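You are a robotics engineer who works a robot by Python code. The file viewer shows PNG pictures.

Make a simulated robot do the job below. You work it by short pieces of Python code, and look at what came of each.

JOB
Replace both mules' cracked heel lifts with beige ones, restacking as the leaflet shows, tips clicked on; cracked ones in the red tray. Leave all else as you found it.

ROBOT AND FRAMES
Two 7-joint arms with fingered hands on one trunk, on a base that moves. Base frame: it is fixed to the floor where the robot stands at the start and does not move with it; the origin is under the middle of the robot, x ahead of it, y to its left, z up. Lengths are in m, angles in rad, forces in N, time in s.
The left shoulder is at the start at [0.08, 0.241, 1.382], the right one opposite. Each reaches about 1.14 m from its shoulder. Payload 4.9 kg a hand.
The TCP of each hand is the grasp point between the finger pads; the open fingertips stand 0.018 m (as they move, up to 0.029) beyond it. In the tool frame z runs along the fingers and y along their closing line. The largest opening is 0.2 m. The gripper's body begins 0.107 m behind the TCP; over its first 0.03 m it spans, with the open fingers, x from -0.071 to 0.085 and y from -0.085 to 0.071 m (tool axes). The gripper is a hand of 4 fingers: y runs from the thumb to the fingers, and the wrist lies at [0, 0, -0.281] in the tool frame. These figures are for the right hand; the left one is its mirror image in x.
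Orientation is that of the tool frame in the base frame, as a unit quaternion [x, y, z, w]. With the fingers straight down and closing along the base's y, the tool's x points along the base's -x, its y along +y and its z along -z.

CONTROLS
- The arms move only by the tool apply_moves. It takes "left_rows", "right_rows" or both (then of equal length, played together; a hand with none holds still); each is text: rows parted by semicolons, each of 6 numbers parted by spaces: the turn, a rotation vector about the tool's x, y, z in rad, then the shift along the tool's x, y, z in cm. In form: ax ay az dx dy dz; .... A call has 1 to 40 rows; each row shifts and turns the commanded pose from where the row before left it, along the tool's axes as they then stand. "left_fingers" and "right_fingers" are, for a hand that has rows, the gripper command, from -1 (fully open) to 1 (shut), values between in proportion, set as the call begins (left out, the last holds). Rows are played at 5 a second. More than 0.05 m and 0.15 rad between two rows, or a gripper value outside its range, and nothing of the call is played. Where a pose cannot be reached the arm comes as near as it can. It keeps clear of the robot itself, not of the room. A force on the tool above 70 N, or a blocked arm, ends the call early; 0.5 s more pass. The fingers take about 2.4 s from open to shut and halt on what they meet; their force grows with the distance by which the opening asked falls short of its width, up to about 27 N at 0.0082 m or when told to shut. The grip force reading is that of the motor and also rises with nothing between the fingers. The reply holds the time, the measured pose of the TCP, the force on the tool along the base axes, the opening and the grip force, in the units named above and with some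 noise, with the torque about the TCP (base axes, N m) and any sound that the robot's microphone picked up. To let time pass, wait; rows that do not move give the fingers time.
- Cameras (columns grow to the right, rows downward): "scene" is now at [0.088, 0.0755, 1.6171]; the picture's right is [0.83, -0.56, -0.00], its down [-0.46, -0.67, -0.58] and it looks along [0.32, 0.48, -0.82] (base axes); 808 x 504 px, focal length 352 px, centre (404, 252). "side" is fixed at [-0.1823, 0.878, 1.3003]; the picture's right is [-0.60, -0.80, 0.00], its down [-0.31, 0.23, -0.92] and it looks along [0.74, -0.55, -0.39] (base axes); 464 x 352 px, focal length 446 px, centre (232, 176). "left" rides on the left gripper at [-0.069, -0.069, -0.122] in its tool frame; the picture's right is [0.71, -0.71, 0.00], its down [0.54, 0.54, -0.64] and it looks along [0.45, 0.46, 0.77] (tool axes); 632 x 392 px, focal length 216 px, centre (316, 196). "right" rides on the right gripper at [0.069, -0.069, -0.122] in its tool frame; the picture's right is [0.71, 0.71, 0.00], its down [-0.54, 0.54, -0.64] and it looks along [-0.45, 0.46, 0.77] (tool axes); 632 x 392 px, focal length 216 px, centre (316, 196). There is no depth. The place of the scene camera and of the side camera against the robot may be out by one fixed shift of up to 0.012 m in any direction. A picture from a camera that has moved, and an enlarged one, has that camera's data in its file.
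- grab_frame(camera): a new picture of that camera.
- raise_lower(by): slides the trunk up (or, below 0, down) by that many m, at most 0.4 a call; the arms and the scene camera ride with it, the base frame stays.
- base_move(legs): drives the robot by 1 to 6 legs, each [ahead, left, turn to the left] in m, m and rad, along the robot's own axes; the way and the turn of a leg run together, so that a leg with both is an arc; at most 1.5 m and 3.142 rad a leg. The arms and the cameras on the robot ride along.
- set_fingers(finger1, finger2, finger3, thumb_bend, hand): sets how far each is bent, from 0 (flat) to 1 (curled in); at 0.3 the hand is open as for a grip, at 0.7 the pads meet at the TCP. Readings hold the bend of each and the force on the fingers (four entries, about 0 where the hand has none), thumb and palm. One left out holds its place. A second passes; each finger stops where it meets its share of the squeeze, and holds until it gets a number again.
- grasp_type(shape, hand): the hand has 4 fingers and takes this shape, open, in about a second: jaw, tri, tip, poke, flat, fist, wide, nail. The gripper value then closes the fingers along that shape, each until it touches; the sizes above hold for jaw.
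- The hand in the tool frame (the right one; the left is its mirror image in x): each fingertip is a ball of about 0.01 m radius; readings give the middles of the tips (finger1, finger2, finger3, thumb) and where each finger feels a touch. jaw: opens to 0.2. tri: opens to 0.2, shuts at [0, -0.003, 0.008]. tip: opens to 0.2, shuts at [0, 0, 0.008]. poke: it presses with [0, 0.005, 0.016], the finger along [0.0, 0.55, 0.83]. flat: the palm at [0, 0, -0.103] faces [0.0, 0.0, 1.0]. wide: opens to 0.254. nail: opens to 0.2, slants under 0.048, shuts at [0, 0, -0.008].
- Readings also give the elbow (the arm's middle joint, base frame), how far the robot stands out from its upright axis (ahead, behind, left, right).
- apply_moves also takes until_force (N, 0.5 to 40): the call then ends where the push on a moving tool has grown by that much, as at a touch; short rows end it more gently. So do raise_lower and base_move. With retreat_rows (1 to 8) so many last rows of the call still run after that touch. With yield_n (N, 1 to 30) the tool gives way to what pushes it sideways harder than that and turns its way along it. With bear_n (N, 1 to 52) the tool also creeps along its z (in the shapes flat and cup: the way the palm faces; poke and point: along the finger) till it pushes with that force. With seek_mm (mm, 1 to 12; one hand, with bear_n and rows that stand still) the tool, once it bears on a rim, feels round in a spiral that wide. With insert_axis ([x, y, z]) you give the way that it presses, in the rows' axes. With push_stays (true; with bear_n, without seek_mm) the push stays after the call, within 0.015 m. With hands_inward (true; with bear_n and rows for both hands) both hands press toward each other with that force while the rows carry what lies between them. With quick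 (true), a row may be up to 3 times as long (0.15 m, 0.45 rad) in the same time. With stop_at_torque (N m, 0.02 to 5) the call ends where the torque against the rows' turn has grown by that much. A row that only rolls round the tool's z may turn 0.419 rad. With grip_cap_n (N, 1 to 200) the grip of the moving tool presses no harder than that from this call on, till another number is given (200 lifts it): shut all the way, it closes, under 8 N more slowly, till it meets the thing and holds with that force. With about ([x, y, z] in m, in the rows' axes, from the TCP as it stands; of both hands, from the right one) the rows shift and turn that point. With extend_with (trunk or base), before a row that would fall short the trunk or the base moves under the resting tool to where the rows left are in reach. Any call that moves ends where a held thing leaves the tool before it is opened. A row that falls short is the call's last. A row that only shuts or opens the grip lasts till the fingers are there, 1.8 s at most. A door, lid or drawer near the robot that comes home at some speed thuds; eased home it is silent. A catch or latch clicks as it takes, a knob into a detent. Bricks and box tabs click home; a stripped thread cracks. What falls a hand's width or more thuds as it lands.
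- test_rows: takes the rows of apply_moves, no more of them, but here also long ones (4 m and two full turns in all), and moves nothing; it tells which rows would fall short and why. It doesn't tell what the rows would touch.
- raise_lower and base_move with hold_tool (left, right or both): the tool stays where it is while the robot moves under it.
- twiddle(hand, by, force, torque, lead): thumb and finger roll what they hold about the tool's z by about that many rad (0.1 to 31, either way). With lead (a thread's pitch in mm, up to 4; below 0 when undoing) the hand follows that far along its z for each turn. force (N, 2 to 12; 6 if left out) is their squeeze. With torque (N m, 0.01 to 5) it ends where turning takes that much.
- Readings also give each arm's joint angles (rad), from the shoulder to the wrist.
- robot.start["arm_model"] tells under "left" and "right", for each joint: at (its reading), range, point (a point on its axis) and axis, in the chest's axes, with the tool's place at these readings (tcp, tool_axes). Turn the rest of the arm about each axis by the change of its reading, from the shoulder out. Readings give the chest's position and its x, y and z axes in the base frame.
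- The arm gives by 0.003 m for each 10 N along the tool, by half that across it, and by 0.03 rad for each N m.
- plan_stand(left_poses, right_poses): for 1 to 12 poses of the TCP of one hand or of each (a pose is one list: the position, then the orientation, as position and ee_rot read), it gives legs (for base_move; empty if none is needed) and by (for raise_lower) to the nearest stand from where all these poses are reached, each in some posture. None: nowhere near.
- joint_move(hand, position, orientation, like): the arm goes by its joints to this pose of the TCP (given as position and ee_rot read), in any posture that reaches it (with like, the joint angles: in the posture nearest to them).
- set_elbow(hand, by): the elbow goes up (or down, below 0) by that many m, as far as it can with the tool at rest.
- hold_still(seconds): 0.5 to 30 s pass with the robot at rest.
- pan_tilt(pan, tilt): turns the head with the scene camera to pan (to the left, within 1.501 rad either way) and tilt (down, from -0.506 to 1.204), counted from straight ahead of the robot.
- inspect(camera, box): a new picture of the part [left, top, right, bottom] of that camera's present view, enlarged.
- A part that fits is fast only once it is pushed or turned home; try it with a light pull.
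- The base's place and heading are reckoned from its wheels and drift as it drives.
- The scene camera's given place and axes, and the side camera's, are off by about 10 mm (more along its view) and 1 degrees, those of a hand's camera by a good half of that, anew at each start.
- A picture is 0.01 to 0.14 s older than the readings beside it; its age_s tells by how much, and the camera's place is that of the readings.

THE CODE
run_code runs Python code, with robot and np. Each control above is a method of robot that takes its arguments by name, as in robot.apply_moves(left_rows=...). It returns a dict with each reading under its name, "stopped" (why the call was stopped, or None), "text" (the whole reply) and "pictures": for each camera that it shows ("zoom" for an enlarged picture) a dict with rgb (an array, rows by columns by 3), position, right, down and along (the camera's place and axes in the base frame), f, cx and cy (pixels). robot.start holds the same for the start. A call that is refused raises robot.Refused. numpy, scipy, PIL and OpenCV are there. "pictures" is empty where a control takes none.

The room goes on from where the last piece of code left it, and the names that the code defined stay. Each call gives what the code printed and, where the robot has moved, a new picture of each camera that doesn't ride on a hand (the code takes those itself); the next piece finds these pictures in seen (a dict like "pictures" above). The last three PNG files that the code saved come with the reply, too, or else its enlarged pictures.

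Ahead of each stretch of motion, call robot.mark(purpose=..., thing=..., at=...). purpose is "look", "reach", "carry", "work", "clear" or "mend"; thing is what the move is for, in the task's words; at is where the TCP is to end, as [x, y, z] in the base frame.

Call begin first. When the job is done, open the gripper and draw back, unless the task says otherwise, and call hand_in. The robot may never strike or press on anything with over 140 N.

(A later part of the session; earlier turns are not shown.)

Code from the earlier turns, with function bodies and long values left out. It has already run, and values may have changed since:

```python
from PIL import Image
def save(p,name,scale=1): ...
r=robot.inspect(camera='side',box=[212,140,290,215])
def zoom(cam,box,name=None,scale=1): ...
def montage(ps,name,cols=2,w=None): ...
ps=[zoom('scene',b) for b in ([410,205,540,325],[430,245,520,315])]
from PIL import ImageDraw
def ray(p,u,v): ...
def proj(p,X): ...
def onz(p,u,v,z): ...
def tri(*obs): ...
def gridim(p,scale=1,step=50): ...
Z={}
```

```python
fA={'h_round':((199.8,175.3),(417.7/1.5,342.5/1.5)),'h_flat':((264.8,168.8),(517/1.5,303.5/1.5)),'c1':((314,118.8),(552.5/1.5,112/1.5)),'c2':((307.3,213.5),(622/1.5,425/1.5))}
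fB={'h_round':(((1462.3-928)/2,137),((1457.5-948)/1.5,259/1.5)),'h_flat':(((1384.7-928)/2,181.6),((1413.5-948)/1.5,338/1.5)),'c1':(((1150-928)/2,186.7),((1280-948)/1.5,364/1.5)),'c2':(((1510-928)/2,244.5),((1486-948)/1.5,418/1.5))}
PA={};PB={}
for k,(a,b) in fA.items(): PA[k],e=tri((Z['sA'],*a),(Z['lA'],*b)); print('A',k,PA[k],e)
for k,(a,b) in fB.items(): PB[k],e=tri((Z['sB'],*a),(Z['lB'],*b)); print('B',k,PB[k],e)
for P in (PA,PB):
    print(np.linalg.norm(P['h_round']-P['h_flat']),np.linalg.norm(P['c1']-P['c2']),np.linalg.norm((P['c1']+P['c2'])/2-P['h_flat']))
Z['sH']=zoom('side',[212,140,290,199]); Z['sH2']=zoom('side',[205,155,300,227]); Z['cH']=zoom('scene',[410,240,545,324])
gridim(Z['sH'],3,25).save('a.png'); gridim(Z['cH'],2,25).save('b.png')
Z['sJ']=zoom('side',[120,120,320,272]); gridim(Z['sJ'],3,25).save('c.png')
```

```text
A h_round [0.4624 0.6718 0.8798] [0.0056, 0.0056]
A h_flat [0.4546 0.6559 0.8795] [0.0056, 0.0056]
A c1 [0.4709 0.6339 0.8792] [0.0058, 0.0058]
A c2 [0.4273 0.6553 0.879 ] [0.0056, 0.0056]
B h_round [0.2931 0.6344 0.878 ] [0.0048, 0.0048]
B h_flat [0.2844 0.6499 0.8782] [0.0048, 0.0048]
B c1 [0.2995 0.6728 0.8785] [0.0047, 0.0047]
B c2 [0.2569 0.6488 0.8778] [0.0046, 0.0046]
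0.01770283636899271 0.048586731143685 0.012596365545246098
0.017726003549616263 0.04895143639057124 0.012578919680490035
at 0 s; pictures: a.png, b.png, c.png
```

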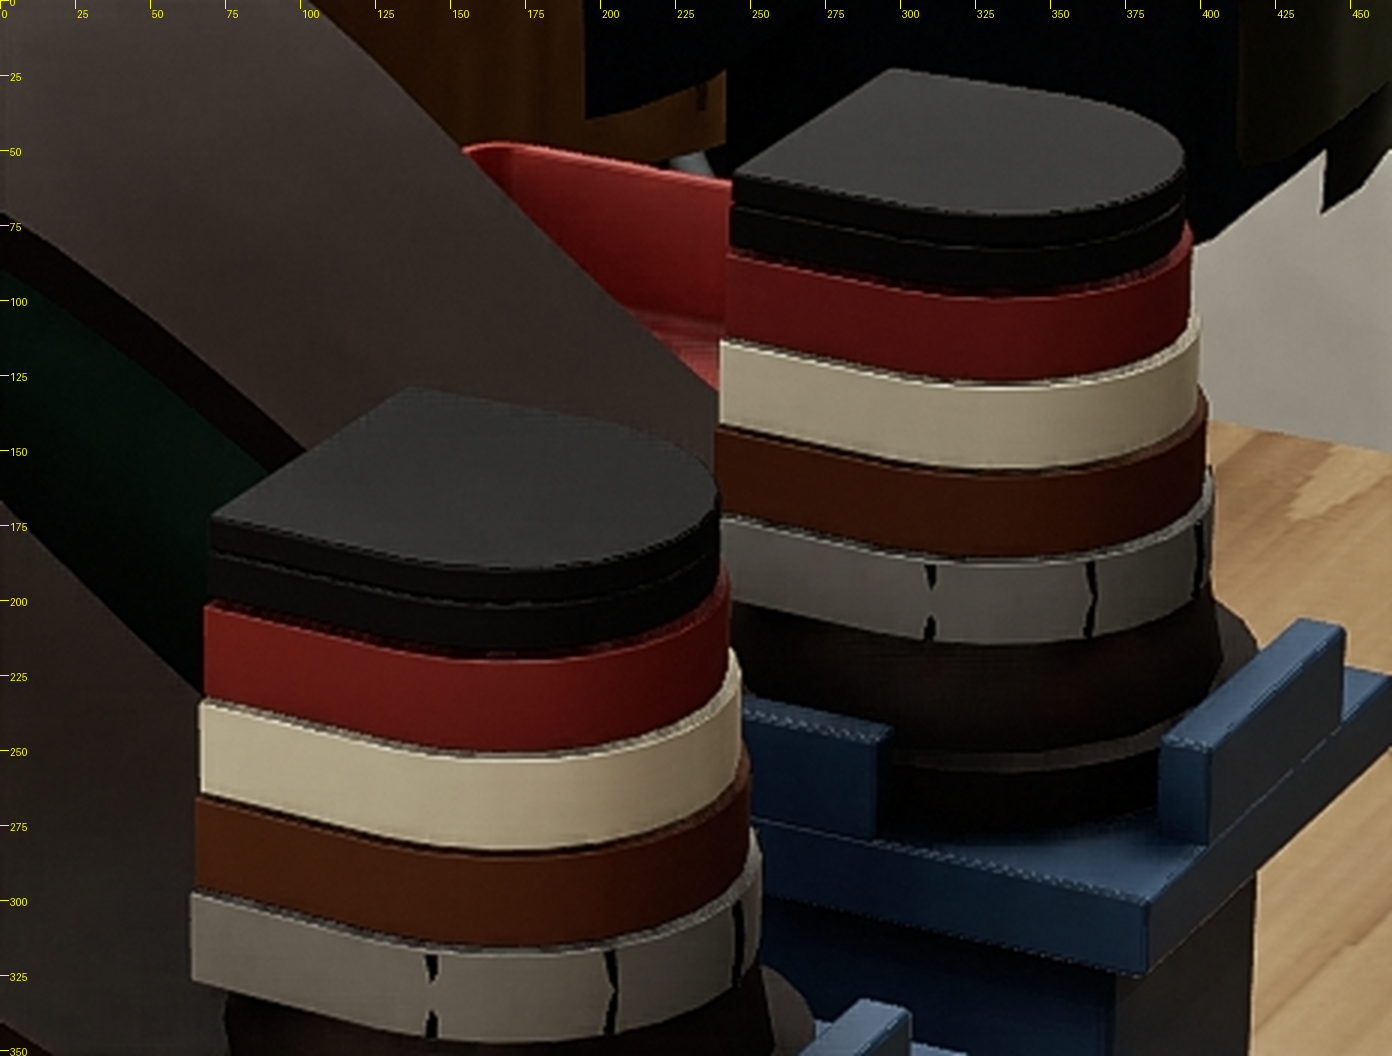

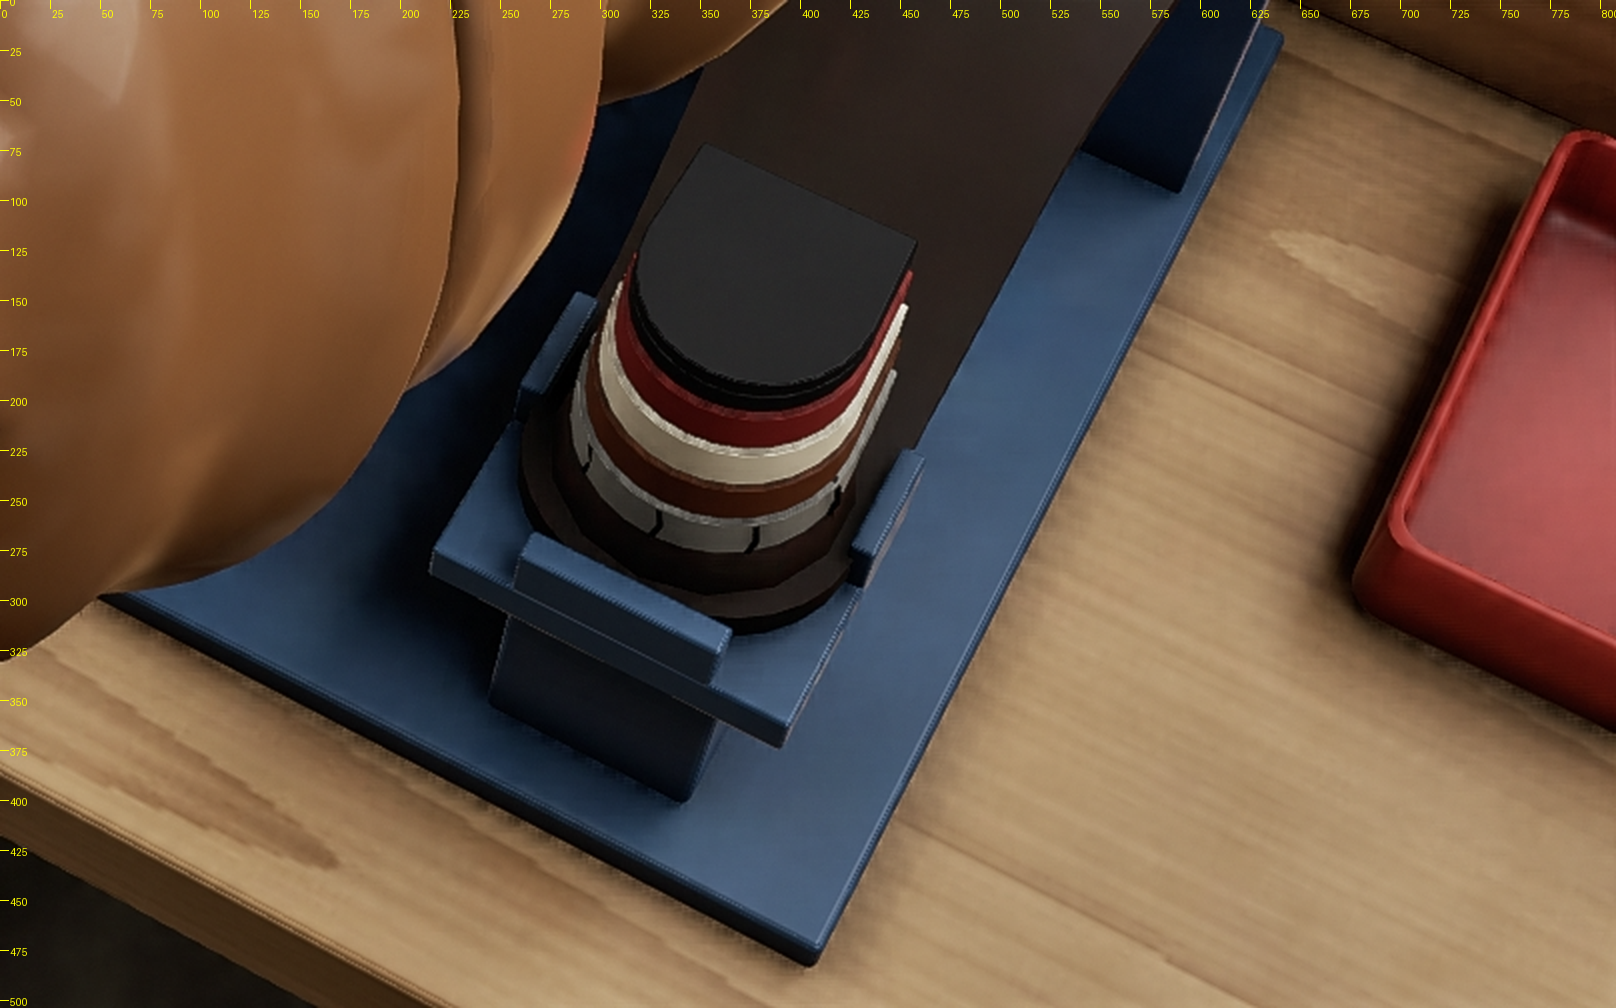

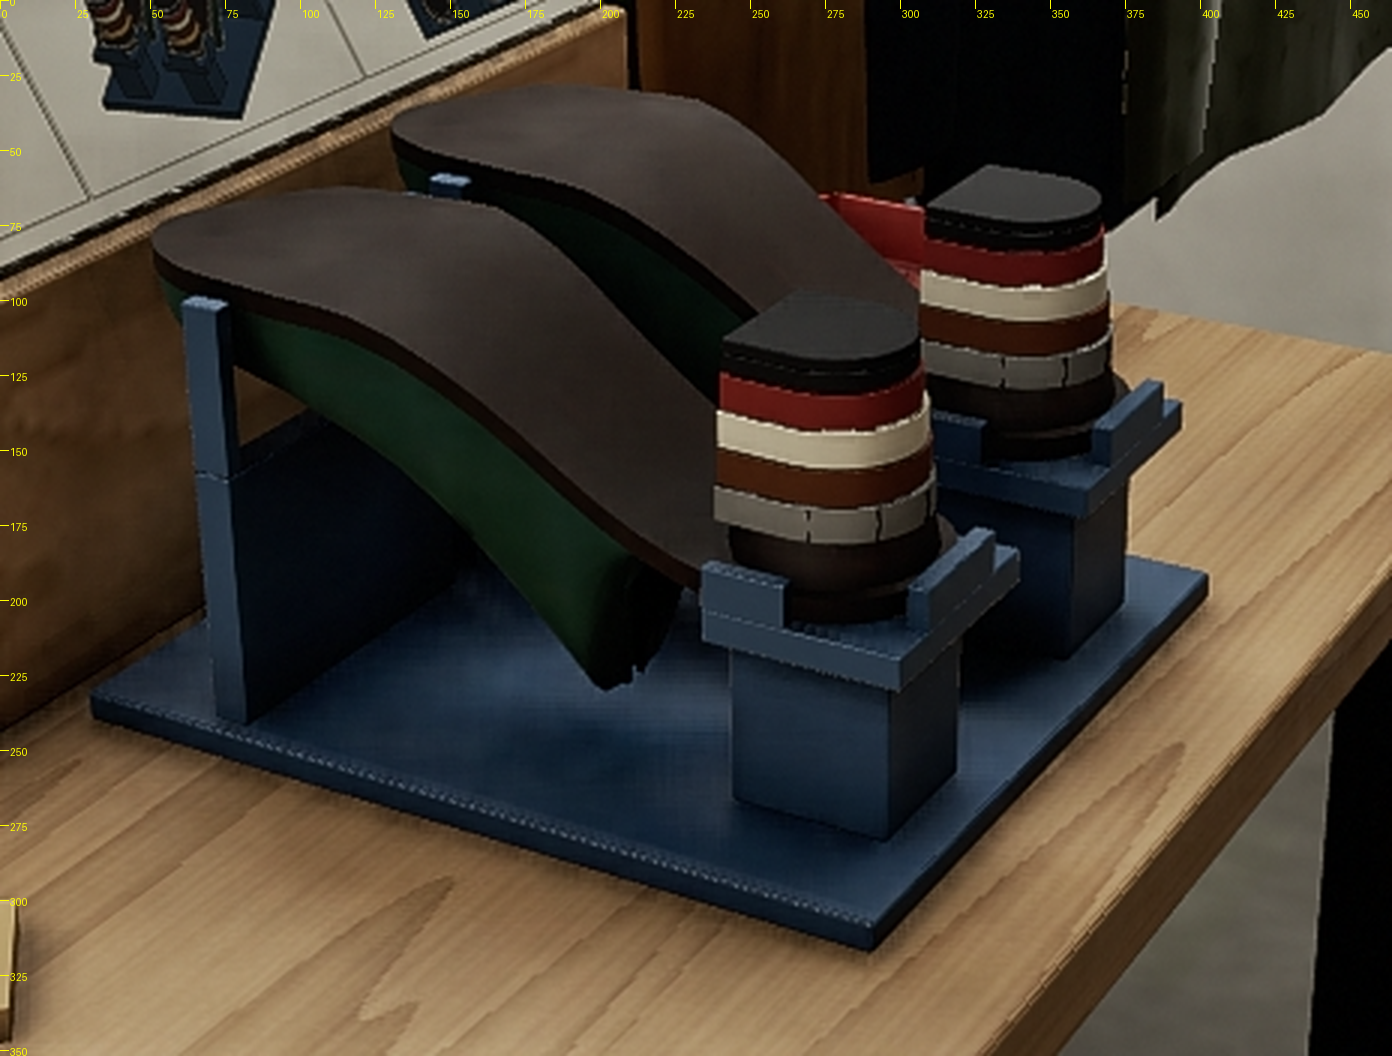

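```python
S=robot.start['pictures']
print('tipR cL',tri((Z['sH'],733/3,172/3),(Z['cH'],704/2,143/2)))
print('tipR cR',tri((Z['sH'],891/3,68/3),(Z['cH'],917/2,241/2)))
print('plate corner near right top',tri((Z['sJ'],1208/3,574/3),(Z['cH'],818/2,946/2),(Z['rH'],432/2,97/2)))
print('plate',tri((Z['sJ'],1208/3,574/3),(Z['cH'],818/2,946/2)),tri((Z['cH'],818/2,946/2),(Z['rH'],432/2,97/2)))
print('seat R near right',tri((Z['sJ'],1182/3,401/3),(Z['cH'],789/2,724/2),(Z['rH'],640/2,247/2)))
print('table corner',tri((S['scene'],568,389),(S['right'],547/1.5,55/1.5)))
zt=0.87
for n,(u,v) in dict(tl=(541,251),tr=(601,276),br=(585,318),bl=(524,288)).items(): print('tray',n,onz(S['scene'],u,v,zt+0.025))
for n,(u,v) in dict(c=(568,389),e=(420,315),far=(620,222)).items(): print('table',n,onz(S['scene'],u,v,zt))
for n,(u,v) in dict(c=(629,244),e=(292,128),e2=(800,22),box=(432,52),jig=(746,44),white=(582,236)).items(): print('tableL',n,onz(S['left'],u/1.5,v/1.5,zt))
for n,(u,v) in dict(jfl=(92,718),jnl=(872,950),jnr=(1208,594)).items(): print('jig',n,onz(Z['sJ'],u/3,v/3,zt))
print('box',onz(Z['sA'],124,83,zt))
for n,(u,v) in dict(cL=(211,515),cR=(409,388)).items(): print('tipL',n,onz(Z['sH'],u/3,v/3,1.0))
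# lift thickness
print(onz(Z['sB'],(1513-928)/2,553/2,0.868),PB['c2'])
```

```text
tipR cL (array([0.4425, 0.3548, 1.0134]), [0.0016, 0.0016])
tipR cR (array([0.4593, 0.318 , 1.0133]), [0.0016, 0.0016])
plate corner near right top (array([0.4226, 0.2576, 0.875 ]), [0.004, 0.0065, 0.0054])
plate (array([0.4164, 0.2611, 0.8817]), [0.002, 0.002]) (array([0.4241, 0.2649, 0.8583]), [0.0011, 0.0011])
seat R near right (array([0.4177, 0.2777, 0.9399]), [0.0039, 0.0056, 0.0048])
table corner (array([0.4783, 0.0404, 0.8472]), [0.0018, 0.0018])
tray tl [0.6614 0.3072 0.895 ]
tray tr [0.7245 0.1746 0.895 ]
tray br [0.6048 0.1247 0.895 ]
tray bl [0.5488 0.2554 0.895 ]
table c [0.4675 0.043  0.87  ]
table e [0.3151 0.3465 0.87  ]
table far [0.9348 0.2605 0.87  ]
tableL c [0.2093 0.6558 0.87  ]
tableL e [0.6056 0.8442 0.87  ]
tableL e2 [0.3155 0.4293 0.87  ]
tableL box [0.5404 0.6849 0.87  ]
tableL jig [0.3332 0.4695 0.87  ]
tableL white [0.2661 0.6948 0.87  ]
jig jfl [0.5611 0.5648 0.87  ]
jig jnl [0.3326 0.461  0.87  ]
jig jnr [0.4259 0.2532 0.87  ]
box [0.5374 0.6605 0.87  ]
tipL cL [0.4257 0.4385 1.    ]
tipL cR [0.4424 0.4005 1.    ]
[0.257  0.6438 0.868 ] [0.2569 0.6488 0.8778]
at 0 s; pictures: none, as the robot has not moved
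```

```python
from scipy.spatial.transform import Rotation as Rot, Slerp
r=robot.grab_frame(camera='left'); print(r.keys()); print(r['text'])
ps=[robot.grab_frame(camera='left')['pictures']['left'] for i in range(6)]
for p in ps: print(p['position'],p['right'],p['along'])
R0=Rot.from_quat([0,1,0,0])
def Rdown(yaw_deg): return Rot.from_euler('z',yaw_deg,degrees=True)*R0
TH=24.4
U=np.array([np.cos(np.radians(TH)),np.sin(np.radians(TH)),0]);V=np.array([-U[1],U[0],0]);EZ=np.array([0,0,1.])
def T(u,v,z): return U*u+V*v+EZ*z
def toT(X): X=np.array(X); return np.array([X@U,X@V,X[2]])
def pose(X,R): return [float(x) for x in list(X)+list(R.as_quat())]
L=[pose([0.43,0.33,1.02],Rdown(TH)),pose([0.39,0.43,0.98],Rdown(TH)),pose([0.39,0.43,1.1],Rdown(TH)),pose([0.635,0.215,0.9],Rdown(TH)),pose([0.458,0.664,0.89],Rdown(-116)),pose([0.288,0.642,0.89],Rdown(119))]
Rr=[pose([0.43,0.33,1.1],Rdown(TH)),pose([0.39,0.43,0.98],Rdown(TH)),pose([0.39,0.43,1.1],Rdown(TH))]
r=robot.plan_stand(left_poses=L,right_poses=Rr); print(r['text'])
def rowstr(rows): return '; '.join(' '.join('%.5f'%x for x in r) for r in rows)
def relrow(p0,R0_,p1,R1):
    return list((R0_.inv()*R1).as_rotvec())+list(R0_.inv().apply(np.array(p1)-np.array(p0))*100)
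def test(hand,wps,st=None):
    st=st or robot.start
    p=np.array(st[hand+'_position']);R=Rot.from_quat(st[hand+'_ee_rot']);rows=[]
    for q,Q in wps:
        rows.append(relrow(p,R,q,Q));p,R=np.array(q),Q
    return robot.test_rows(**{hand+'_rows':rowstr(rows)})['text']
print(test('left',[([0.39,0.43,1.12],Rdown(TH)),([0.39,0.43,0.98],Rdown(TH)),([0.39,0.43,1.08],Rdown(TH)),([0.635,0.215,1.05],Rdown(TH)),([0.635,0.215,0.9],Rdown(TH)),([0.635,0.215,1.08],Rdown(TH)),([0.42,0.6,1.08],Rdown(-116)),([0.458,0.664,0.89],Rdown(-116))]))
print(test('left',[([0.288,0.642,1.0],Rdown(119)),([0.288,0.642,0.89],Rdown(119)),([0.288,0.642,1.05],Rdown(119)),([0.43,0.33,1.08],Rdown(TH)),([0.43,0.33,0.98],Rdown(TH))]))
print(test('right',[([0.43,0.33,1.12],Rdown(TH)),([0.39,0.43,1.1],Rdown(TH)),([0.39,0.43,0.98],Rdown(TH))]))
```

```text
dict_keys(['stopped', 'text', 'taken', 'pictures'])
taken
[0.5272 0.6411 1.2586] [-0.7078 -0.7064  0.0003] [-0.4535  0.4542 -0.7669]
[0.5272 0.6411 1.2586] [-0.7078 -0.7064  0.0003] [-0.4535  0.4542 -0.7669]
[0.5272 0.6411 1.2586] [-0.7078 -0.7064  0.0003] [-0.4535  0.4542 -0.7669]
[0.5272 0.6411 1.2586] [-0.7078 -0.7064  0.0003] [-0.4535  0.4542 -0.7669]
[0.5272 0.6411 1.2586] [-0.7078 -0.7064  0.0003] [-0.4535  0.4542 -0.7669]
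[0.5272 0.6411 1.2586] [-0.7078 -0.7064  0.0003] [-0.4535  0.4542 -0.7669]
legs: [[0.0, 0.225, 0.0]]
by: 0.1
left hand would fall short: row 4, 5, 6 (row 4: the arm would meet the other arm; short by 0.01 m and 0.0 rad; another posture of the arm reaches the last pose; with extend_with the robot looks for a place from which the rows are in reach)
left fingertips at the last pose, as now bent (base frame): [[0.409, 0.565, 0.884], [0.556, 0.616, 0.885], [0.505, 0.763, 0.885], [0.358, 0.712, 0.885]]
every row is in reach
left fingertips at the last pose, as now bent (base frame): [[0.529, 0.375, 0.974], [0.383, 0.43, 0.974], [0.328, 0.284, 0.974], [0.474, 0.23, 0.974]]
right hand would fall short: row 1, 2, 3 (row 1: the arm would meet the other arm; short by 0.183 m and 0.209 rad; another posture of the arm reaches the last pose; with extend_with the robot looks for a place from which the rows are in reach)
right fingertips at the last pose, as now bent (base frame): [[0.289, 0.385, 0.973], [0.343, 0.529, 0.973], [0.488, 0.475, 0.973], [0.434, 0.33, 0.973]]
at 0 s; pictures: scene, side
```

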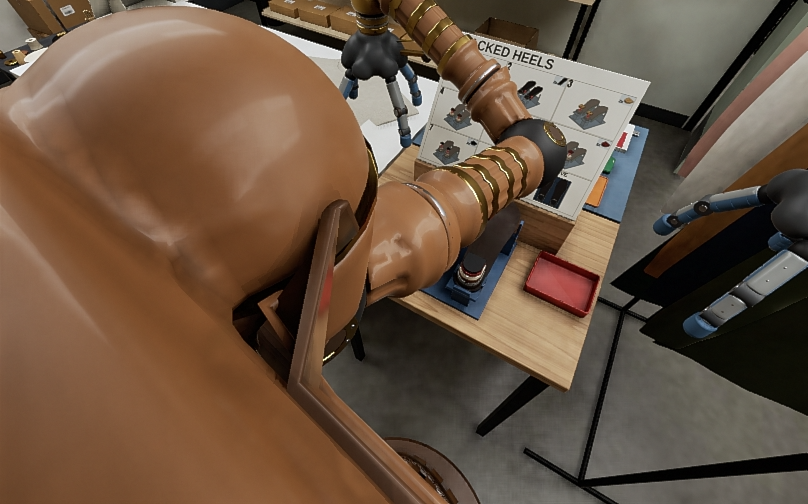

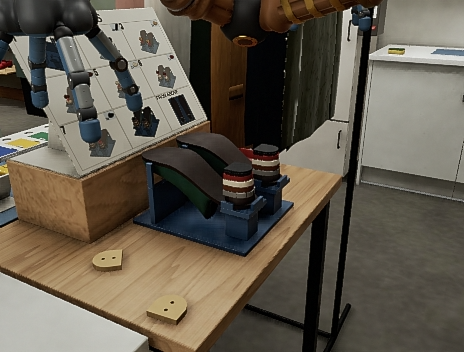

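```python
AM=robot.start['arm_model']
def fk(hand,q,full=False):
    m=AM[hand];R=np.eye(3);t=np.zeros(3);pts=[]
    for i in range(7):
        a=np.array(m['axis'][i]);a=a/np.linalg.norm(a);p=np.array(m['point'][i])
        pts.append(R@p+t)
        Ri=Rot.from_rotvec(a*(q[i]-m['at'][i])).as_matrix()
        t=R@(p-Ri@p)+t;R=R@Ri
    X=R@np.array(m['tcp'])+t;Rt=R@np.array(m['tool_axes']).T
    return (X,Rt,np.array(pts)) if full else (X,Rt)
from scipy.optimize import least_squares
def ik(hand,X,R,q0,w=0.01):
    lo,hi=np.array(AM[hand]['range']).T
    def f(q):
        x,r=fk(hand,q)
        return np.r_[(x-X)*10,Rot.from_matrix(r@R.as_matrix().T).as_rotvec()*3,(q-q0)*w]
    s=least_squares(f,np.clip(q0,lo+.02,hi-.02),bounds=(lo+.01,hi-.01))
    return s.x,np.linalg.norm(s.fun[:6])
# chest frame for a stand at table coords (ub,vb), trunk height h
ub,vb,h=0.05,0.17,1.382+0.14
def inchest(u,v,z): return np.array([u-ub-0.006,v-vb,z-h])
qn=np.array([0.5,1.2,-1.4,1.8,1.4,-1.6,0.])
for n,(u,v,z,yaw) in dict(hovL=(.53,.23,1.12,0),heelL=(.53,.23,.97,0),heelR=(.53,.12,.97,0),tray=(.65,-.04,.89,0),A=(.69,.415,.89,-140.6),B=(.53,.465,.89,94.8),tipL=(.56,.36,.89,0)).items():
    q,e=ik('left',inchest(u,v,z),Rdown(yaw),qn); print(n,q,round(e,4),fk('left',q,True)[2][3]+[ub,vb,h])
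qh,e=ik('left',inchest(.53,.23,1.14),Rdown(0),qn)
q0=np.array(AM['left']['at'])
for s in np.linspace(0,1,11):
    X,Rt,pts=fk('left',q0+(qh-q0)*s,True); print(round(s,1),X+[ub,vb,h],pts[3]+[ub,vb,h],pts[5]+[ub,vb,h],Rt[:,2])
S=robot.start['pictures']
print('rack foot',toT(onz(S['scene'],581,478,0.02)),toT(onz(S['scene'],625,315,0.02)),toT(onz(S['side'],336,345,0.02)),toT(onz(S['scene'],808,457,0.02)))
print('leg',toT(onz(S['scene'],478,433,0.0)),toT(onz(S['scene'],360,358,0.0)))
```

```text
hovL [ 0.6931  0.9013 -1.5127  2.2258  1.0411 -1.9971  2.9667] 0.0002 [0.4219 0.6024 1.249 ]
heelL [ 1.3846 -0.4206 -1.5272  2.0548 -0.462  -1.9971  1.5083] 0.0002 [0.1324 0.2239 1.1137]
heelR [ 0.415   0.3886 -1.2817  1.9131  0.4156 -1.9971  2.5952] 0.0001 [0.3062 0.4458 1.1144]
tray [-0.1528  0.7991 -1.1773  1.1219  0.7299 -1.5165  2.7084] 0.0001 [0.4465 0.321  1.2239]
A [ 0.9064  1.0361 -1.8551  1.5884  1.0192 -1.3387 -0.0567] 0.0 [0.3893 0.6829 1.2867]
B [ 0.9005  1.5035 -2.4471  1.9961  1.0439 -0.8355 -1.7257] 0.0001 [0.4201 0.7404 1.463 ]
tipL [ 0.8646 -0.0532 -0.9446  1.9297 -0.0435 -1.9031  1.636 ] 0.0001 [0.1512 0.3881 1.0751]
0.0 [0.4955 0.8767 1.2835] [0.5442 0.5003 1.3962] [0.493  0.8761 1.5642] [ 0.0088  0.0019 -1.    ]
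0.1 [0.546  0.9201 1.3892] [0.5388 0.5179 1.3923] [0.4972 0.8378 1.6531] [ 0.1739  0.2929 -0.9402]
0.2 [0.6066 0.9181 1.498 ] [0.5327 0.5328 1.3866] [0.5104 0.7773 1.721 ] [ 0.3424  0.5015 -0.7945]
0.3 [0.6745 0.8676 1.5889] [0.5259 0.5455 1.3787] [0.5305 0.7012 1.7632] [ 0.5128  0.5928 -0.6211]
0.4 [0.7424 0.7745 1.6419] [0.5182 0.5564 1.3684] [0.554  0.6165 1.7773] [ 0.6711  0.5629 -0.4825]
0.5 [0.7986 0.6528 1.6435] [0.5092 0.5659 1.3556] [0.5764 0.5299 1.7633] [ 0.7913  0.4377 -0.4271]
0.6 [0.8288 0.5213 1.5906] [0.4985 0.5746 1.3403] [0.593  0.4475 1.7237] [ 0.8399  0.2633 -0.4747]
0.7 [0.8201 0.3999 1.492 ] [0.4859 0.5827 1.3231] [0.5991 0.3738 1.6631] [ 0.787   0.0932 -0.6099]
0.8 [0.7646 0.3052 1.367 ] [0.4709 0.5905 1.3043] [0.5911 0.3123 1.5875] [ 0.6178 -0.025  -0.786 ]
0.9 [0.6629 0.2477 1.2408] [0.4534 0.5981 1.2845] [0.5667 0.2648 1.504 ] [ 0.3425 -0.0605 -0.9376]
1.0 [0.5251 0.2307 1.1391] [0.4334 0.6056 1.2645] [0.5252 0.2321 1.4198] [-0.0006 -0.0047 -1.    ]
rack foot [ 0.5224 -0.5024  0.02  ] [ 1.3151 -0.5049  0.02  ] [ 0.4861 -0.503   0.02  ] [ 1.0534 -1.2444  0.02  ]
leg [ 0.4649 -0.104   0.    ] [0.4685 0.4942 0.    ]
at 0 s; pictures: none, as the robot has not moved
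```

```python
print('garment',toT(tri((S['scene'],641,330),(S['right'],422/1.5,183/1.5))[0]))
TH=25.0
U=np.array([np.cos(np.radians(TH)),np.sin(np.radians(TH)),0]);V=np.array([-U[1],U[0],0])
th=np.radians(TH)-0.003
d=T(0.05,0.15,0)-np.array([0.0018,0.0031,0])
al=Rot.from_euler('z',-th/2-0.003).apply(d)/(np.sin(th/2)/(th/2))
robot.mark(purpose='reach',thing='the mules in their jig',at=[0.405,0.42,1.12])
r=robot.base_move(legs=[[float(al[0]),float(al[1]),float(th)]]); print(r['text'])
last=r
Z['r1']=robot.grab_frame(camera='right')['pictures']['right']; save(Z['r1'],'a.png',1.5)
```

```text
garment [ 0.6617 -0.2641  0.8564]
clock: 2.3
left_position: [0.0996, 0.9943, 1.136]
left_ee_rot: [-0.212, 0.977, -0.002, 0.0]
left_wrist_force: [-0.6, -0.2, 0.6]
left_ft_torque: [0.01, 0.01, 0.02]
left_grip_width: 0.2001
left_grasp_force: 0.1
left_shape: jaw
left_bend: [0.3, 0.3, 0.3, 0.3]
left_finger forces: [0.0, 0.0, 0.1, 0.0, 0.0, 0.0]
left_fingertips: [[-0.1102, 0.0, 0.0084], [0.0002, 0.1098, 0.0078], [0.1098, -0.0005, 0.0087], [0.0006, -0.1099, 0.0079]]
left_joint angles: [0.124, 1.243, 1.176, 1.81, -1.312, -2.016, -0.237]
left_elbow: [0.2969, 0.6678, 1.2547]
right_position: [0.5035, 0.4209, 1.2254]
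right_ee_rot: [-0.212, 0.977, -0.002, 0.0]
right_wrist_force: [0.0, -1.1, 0.5]
right_ft_torque: [0.01, -0.02, -0.02]
right_grip_width: 0.2001
right_grasp_force: 0.0
right_shape: jaw
right_bend: [0.3, 0.3, 0.3, 0.3]
right_finger forces: [0.0, 0.0, 0.1, 0.1, 0.1, 0.0]
right_fingertips: [[0.109, -0.0001, 0.0073], [0.0003, 0.1085, 0.0075], [-0.1096, -0.0001, 0.0081], [-0.0003, -0.1094, 0.0085]]
right_joint angles: [0.333, 1.424, -1.152, 1.869, 1.543, -2.014, -0.073]
right_elbow: [0.5899, 0.0535, 1.3321]
trunk travel left (down, up): [-0.4, 0.44]
robot x, y, heading: [-0.0191, 0.1582, 0.428]
stands out: [0.708, 0.3, 0.831, 0.426]
chest position: [-0.0161, 0.1636, 1.383]
chest axes: [[0.91, 0.4147, -0.0049], [-0.4147, 0.91, -0.0022], [0.0036, 0.0041, 1.0]]
head pan, tilt: [0.97, 0.949]
at 2 s; pictures: scene, side, a.png
```

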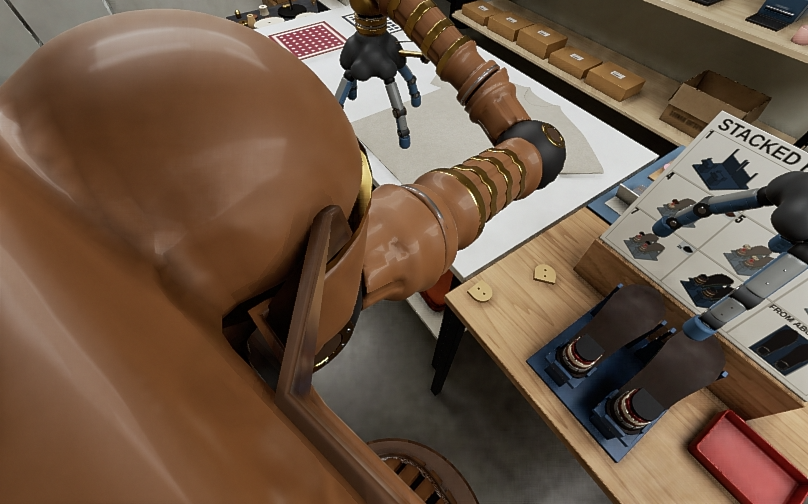

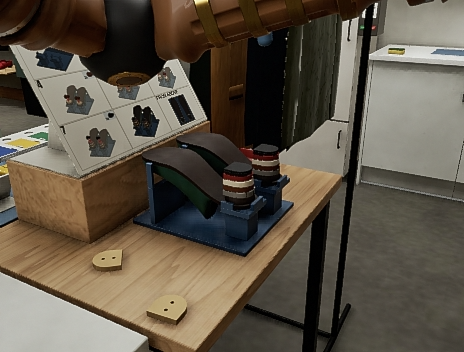

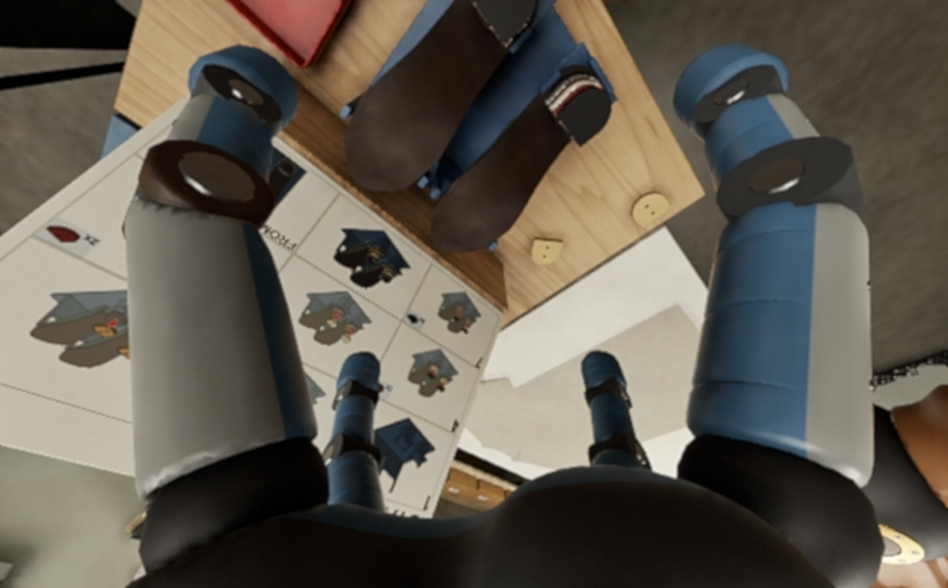

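```python
print({a:b for a,b in seen['side'].items() if a!='rgb'})
Z['c2']=zoom('scene',[525,325,685,445]); gridim(Z['c2'],2,25).save('a.png')
Z['r2']=zoom('right',[300,0,440,105]); gridim(Z['r2'],2.5,25).save('b.png')
Z['c3']=zoom('scene',[440,240,575,324]); gridim(Z['c3'],2,25).save('c.png')
```

```text
{'position': array([-0.1823,  0.878 ,  1.3003]), 'right': array([-0.6017, -0.7987,  0.    ]), 'down': array([-0.3089,  0.2327, -0.9222]), 'along': array([ 0.7366, -0.5549, -0.3867]), 'f': 445.6, 'cx': 232.0, 'cy': 176.0, 'age_s': 0.037}
at 2 s; pictures: a.png, b.png, c.png
```

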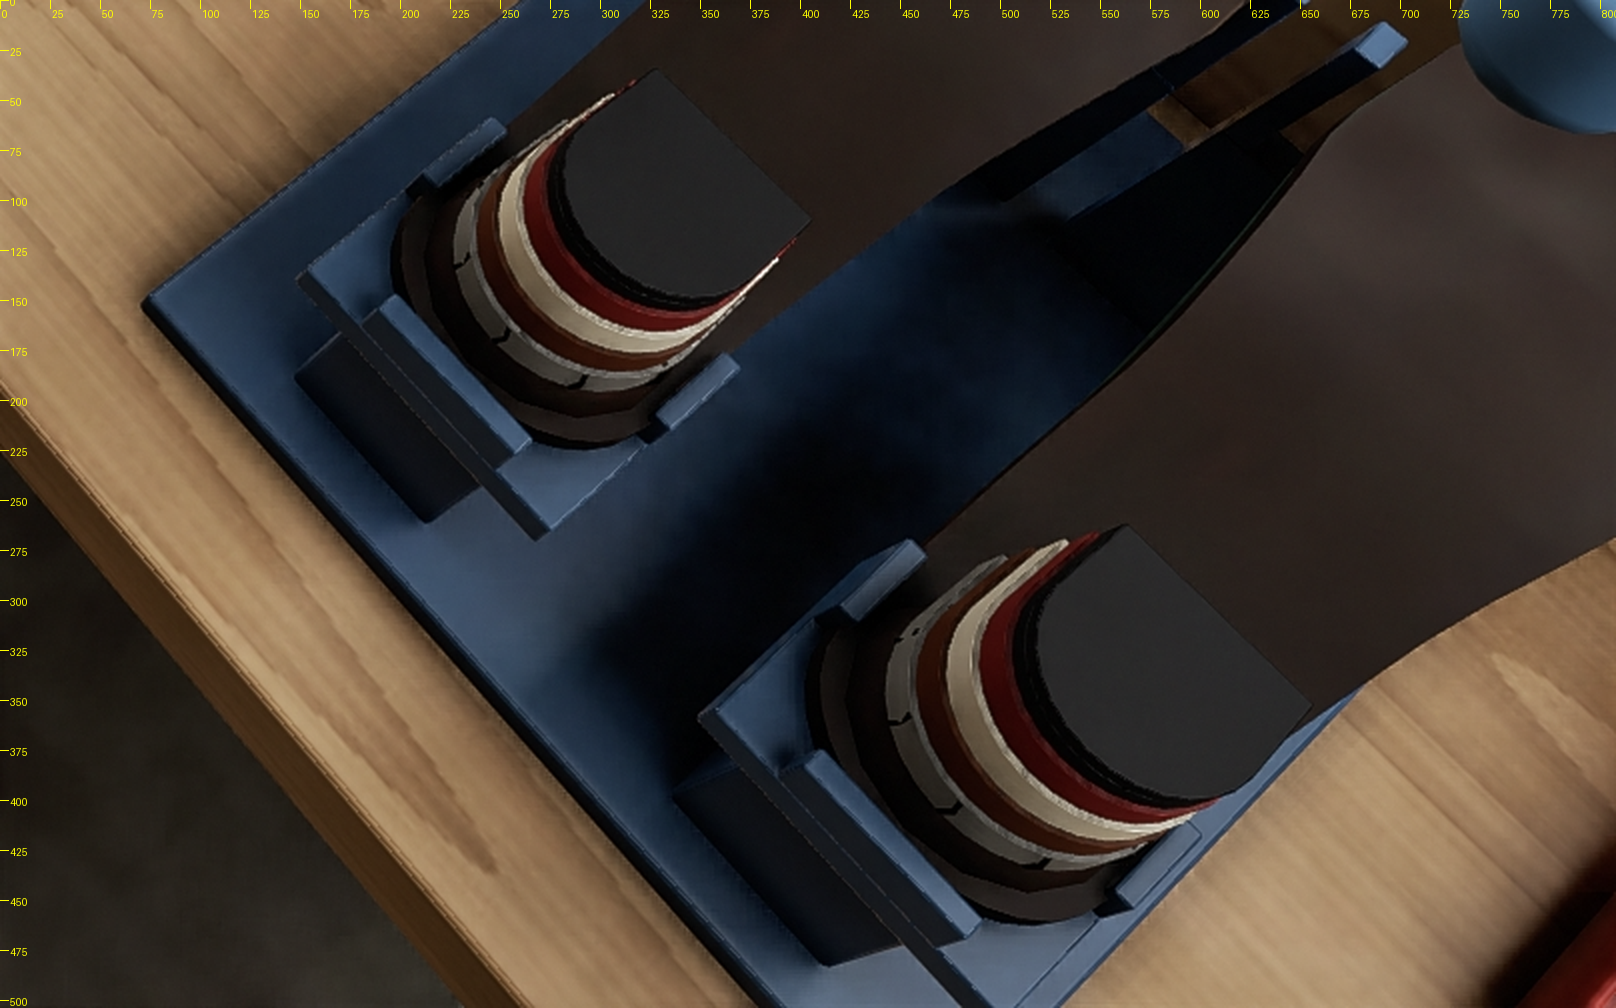

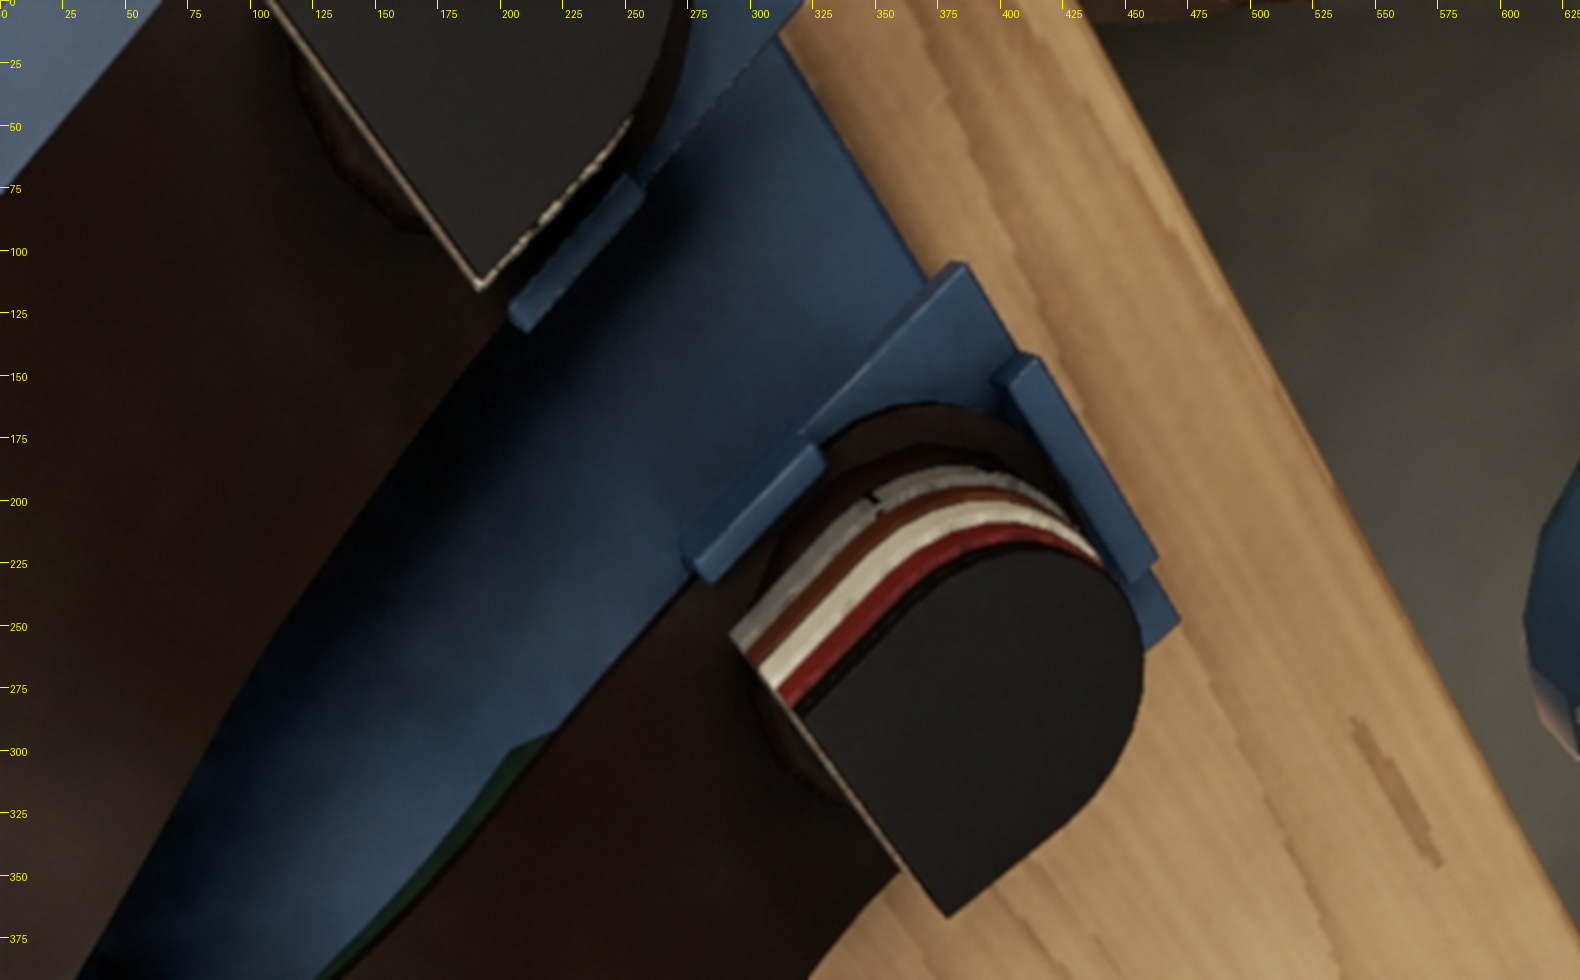

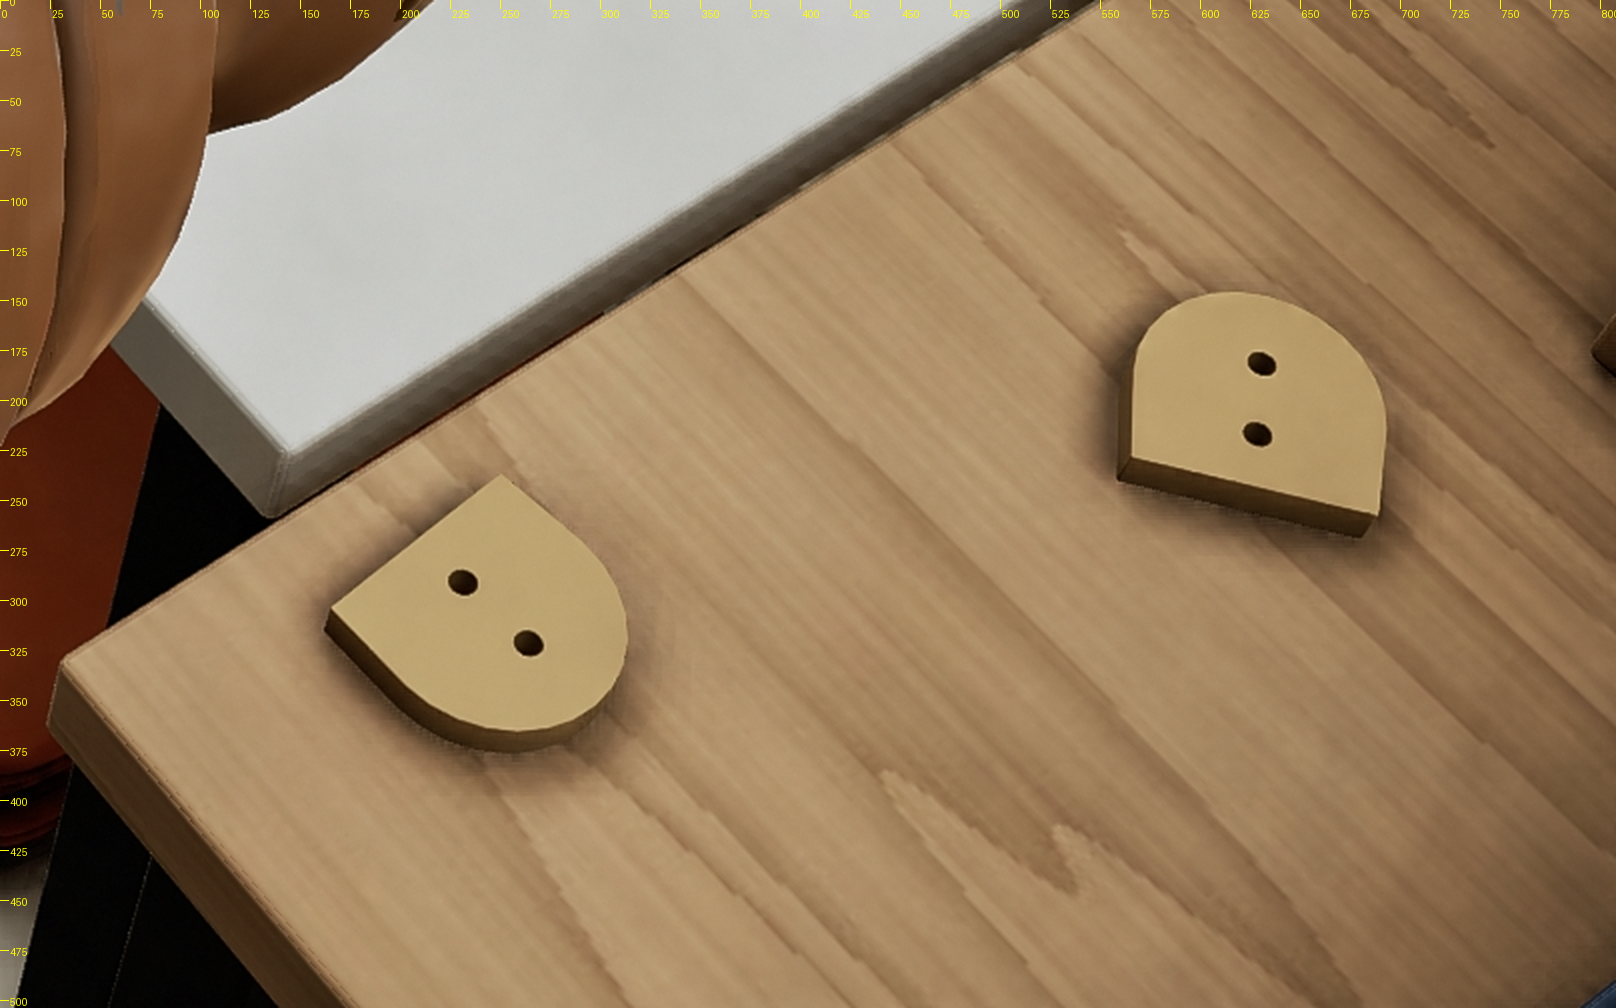

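```python
OBS=[]
def addobs(cam,p,ep,**pts):
    for n,(u,v) in pts.items(): OBS.append((cam,{k:p[k] for k in ('position','right','down','along','f','cx','cy')},ep,n,u,v))
def sc(k,**pts): return {n:(u/k,v/k) for n,(u,v) in pts.items()}
addobs('side',Z['sA'],1,**{'A'+k:a for k,(a,b) in fA.items()}); addobs('left',Z['lA'],0,**{'A'+k:b for k,(a,b) in fA.items()})
addobs('side',Z['sB'],1,**{'B'+k:a for k,(a,b) in fB.items()}); addobs('left',Z['lB'],0,**{'B'+k:b for k,(a,b) in fB.items()})
addobs('scene',Z['c3'],1,**sc(2,Ah_round=(1261.5,363.5),Ah_flat=(1257,434),Ac1=(1379,515),Ac2=(1132,456.5),Bh_round=(528.5,643),Bh_flat=(463,582),Bc1=(501,474),Bc2=(331,607)))
addobs('side',Z['sH'],1,**sc(3,tRl=(733,172),tRr=(891,68),tLl=(211,515),tLr=(409,388)))
addobs('scene',Z['cH'],0,**sc(2,tRl=(704,143),tRr=(917,241),plNR=(818,946),seatRr=(789,724),seatRl=(433,549)))
addobs('scene',Z['c2'],1,**sc(2,tLl=(656,67),tLr=(811,219),tRl=(1127,523),tRr=(1312,705),plNL=(149,299),seatLl=(305,270),seatLr=(549,529),seatRl=(712,708)))
addobs('right',Z['r2'],1,**sc(2.5,tLl=(947,918),tLr=(800,718),tRl=(482,279),seatLr=(964,263),seatLl=(1181,620)))
addobs('right',Z['rH'],0,**sc(2,plNR=(432,97),seatRr=(640,247)))
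addobs('side',Z['sJ'],1,**sc(3,plNR=(1208,574),seatRr=(1182,401),plNL=(873,927),seatLl=(900,659),seatLr=(1019,549),seatRl=(1087,490)))
CAMS=['side','scene','left','right']
def corr(cam,p,D,ep=1,E=None):
    M=np.array([p['right'],p['down'],p['along']]).T
    u_,s_,vt=np.linalg.svd(M);M=u_@vt
    d=D[cam];pos=np.array(p['position'])+M@d[:3];M=M@Rot.from_rotvec(d[3:]).as_matrix()
    if ep==0 and E is not None:
        Rz=Rot.from_euler('z',E[2]).as_matrix();pos=Rz@pos+[E[0],E[1],0];M=Rz@M
    q=dict(p);q.update(position=pos,right=M[:,0],down=M[:,1],along=M[:,2]);return q
def BA(extra=None,verbose=True):
    global DC,PT,EP
    names=sorted({o[3] for o in OBS})
    X0={}
    for n in names:
        ob=[(o[1],o[4],o[5]) for o in OBS if o[3]==n]
        X0[n]=tri(*ob)[0] if len(ob)>1 else onz(*ob[0],0.95)
    x0=np.r_[np.zeros(27),np.concatenate([X0[n] for n in names])]
    sig={'side':[.009]*3+[.012]*3,'scene':[.009]*3+[.012]*3,'left':[.004]*3+[.007]*3,'right':[.004]*3+[.007]*3}
    def unpack(x): return {c:x[6*i:6*i+6] for i,c in enumerate(CAMS)},x[24:27],{n:x[27+3*i:30+3*i] for i,n in enumerate(names)}
    def f(x):
        D,E,P=unpack(x);res=[]
        for cam,p,ep,n,u,v in OBS:
            q=corr(cam,p,D,ep,E);dist=(P[n]-q['position'])@q['along']
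            res+=list((proj(q,P[n])-[u,v])*dist/p['f']/(0.0004 if cam in('left','right') else 0.0005))
        for c in CAMS: res+=list(D[c]/sig[c])
        res+=list(E/[.004,.004,.006])
        if extra: res+=list(extra(P,D))
        return np.array(res)
    s=least_squares(f,x0,x_scale=0.001,loss='soft_l1',f_scale=2)
    DC,EP,PT=unpack(s.x)
    if verbose:
        print('cost',s.cost,'E',EP)
        for c in CAMS: print(c,DC[c])
        for n in names: print(n,PT[n],toT(PT[n]))
        rr=s.fun[:2*len(OBS)].reshape(-1,2)
        for o,e in zip(OBS,rr):
            if np.linalg.norm(e)>2: print('bad',o[0],o[3],e)
    return s
def ex(P,D):
    r=[]
    for grp in (['Ah_round','Ah_flat','Ac1','Ac2','Bh_round','Bh_flat','Bc1','Bc2'],['tRl','tRr','tLl','tLr'],['plNR','plNL'],['seatRr','seatRl','seatLl','seatLr']):
        z=np.array([P[n][2] for n in grp]); r+=list((z-z.mean())/0.0004)
    return r
s=BA(ex)
```

```text
cost 10.228409321203642 E [-0.0002 -0.001  -0.0028]
side [ 0.001   0.0034 -0.0051 -0.0036 -0.0077 -0.0019]
scene [ 0.0037  0.0014  0.0049  0.0032  0.0052 -0.0069]
left [ 0.0017 -0.0015  0.0007  0.0019  0.0001  0.0015]
right [-0.0003  0.0028 -0.0012 -0.0018 -0.0025  0.0028]
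Ac1 [0.473  0.6345 0.8707] [0.6968 0.3752 0.8707]
Ac2 [0.4286 0.6562 0.8707] [0.6657 0.4136 0.8707]
Ah_flat [0.4563 0.6569 0.8708] [0.6912 0.4025 0.8708]
Ah_round [0.4642 0.6731 0.8708] [0.7051 0.4138 0.8708]
Bc1 [0.2991 0.6737 0.8708] [0.5557 0.4842 0.8708]
Bc2 [0.2562 0.6493 0.8707] [0.5066 0.4802 0.8707]
Bh_flat [0.284  0.6504 0.8708] [0.5323 0.4695 0.8708]
Bh_round [0.2929 0.6348 0.8708] [0.5337 0.4516 0.8708]
plNL [0.3343 0.465  0.8691] [0.4994 0.2801 0.8691]
plNR [0.4289 0.2583 0.8694] [0.4979 0.0529 0.8694]
seatLl [0.3468 0.448  0.9345] [0.5036 0.2594 0.9345]
seatLr [0.3759 0.3835 0.9349] [0.5028 0.1887 0.9349]
seatRl [0.3938 0.3431 0.9348] [0.5019 0.1445 0.9348]
seatRr [0.4236 0.2785 0.9351] [0.5016 0.0734 0.9351]
tLl [0.4072 0.4585 1.004 ] [0.5628 0.2435 1.004 ]
tLr [0.4237 0.4215 1.0039] [0.5621 0.2029 1.0039]
tRl [0.4541 0.3534 1.0043] [0.5609 0.1283 1.0043]
tRr [0.4714 0.3164 1.0041] [0.5609 0.0875 1.0041]
at 2 s; pictures: none, as the robot has not moved
```

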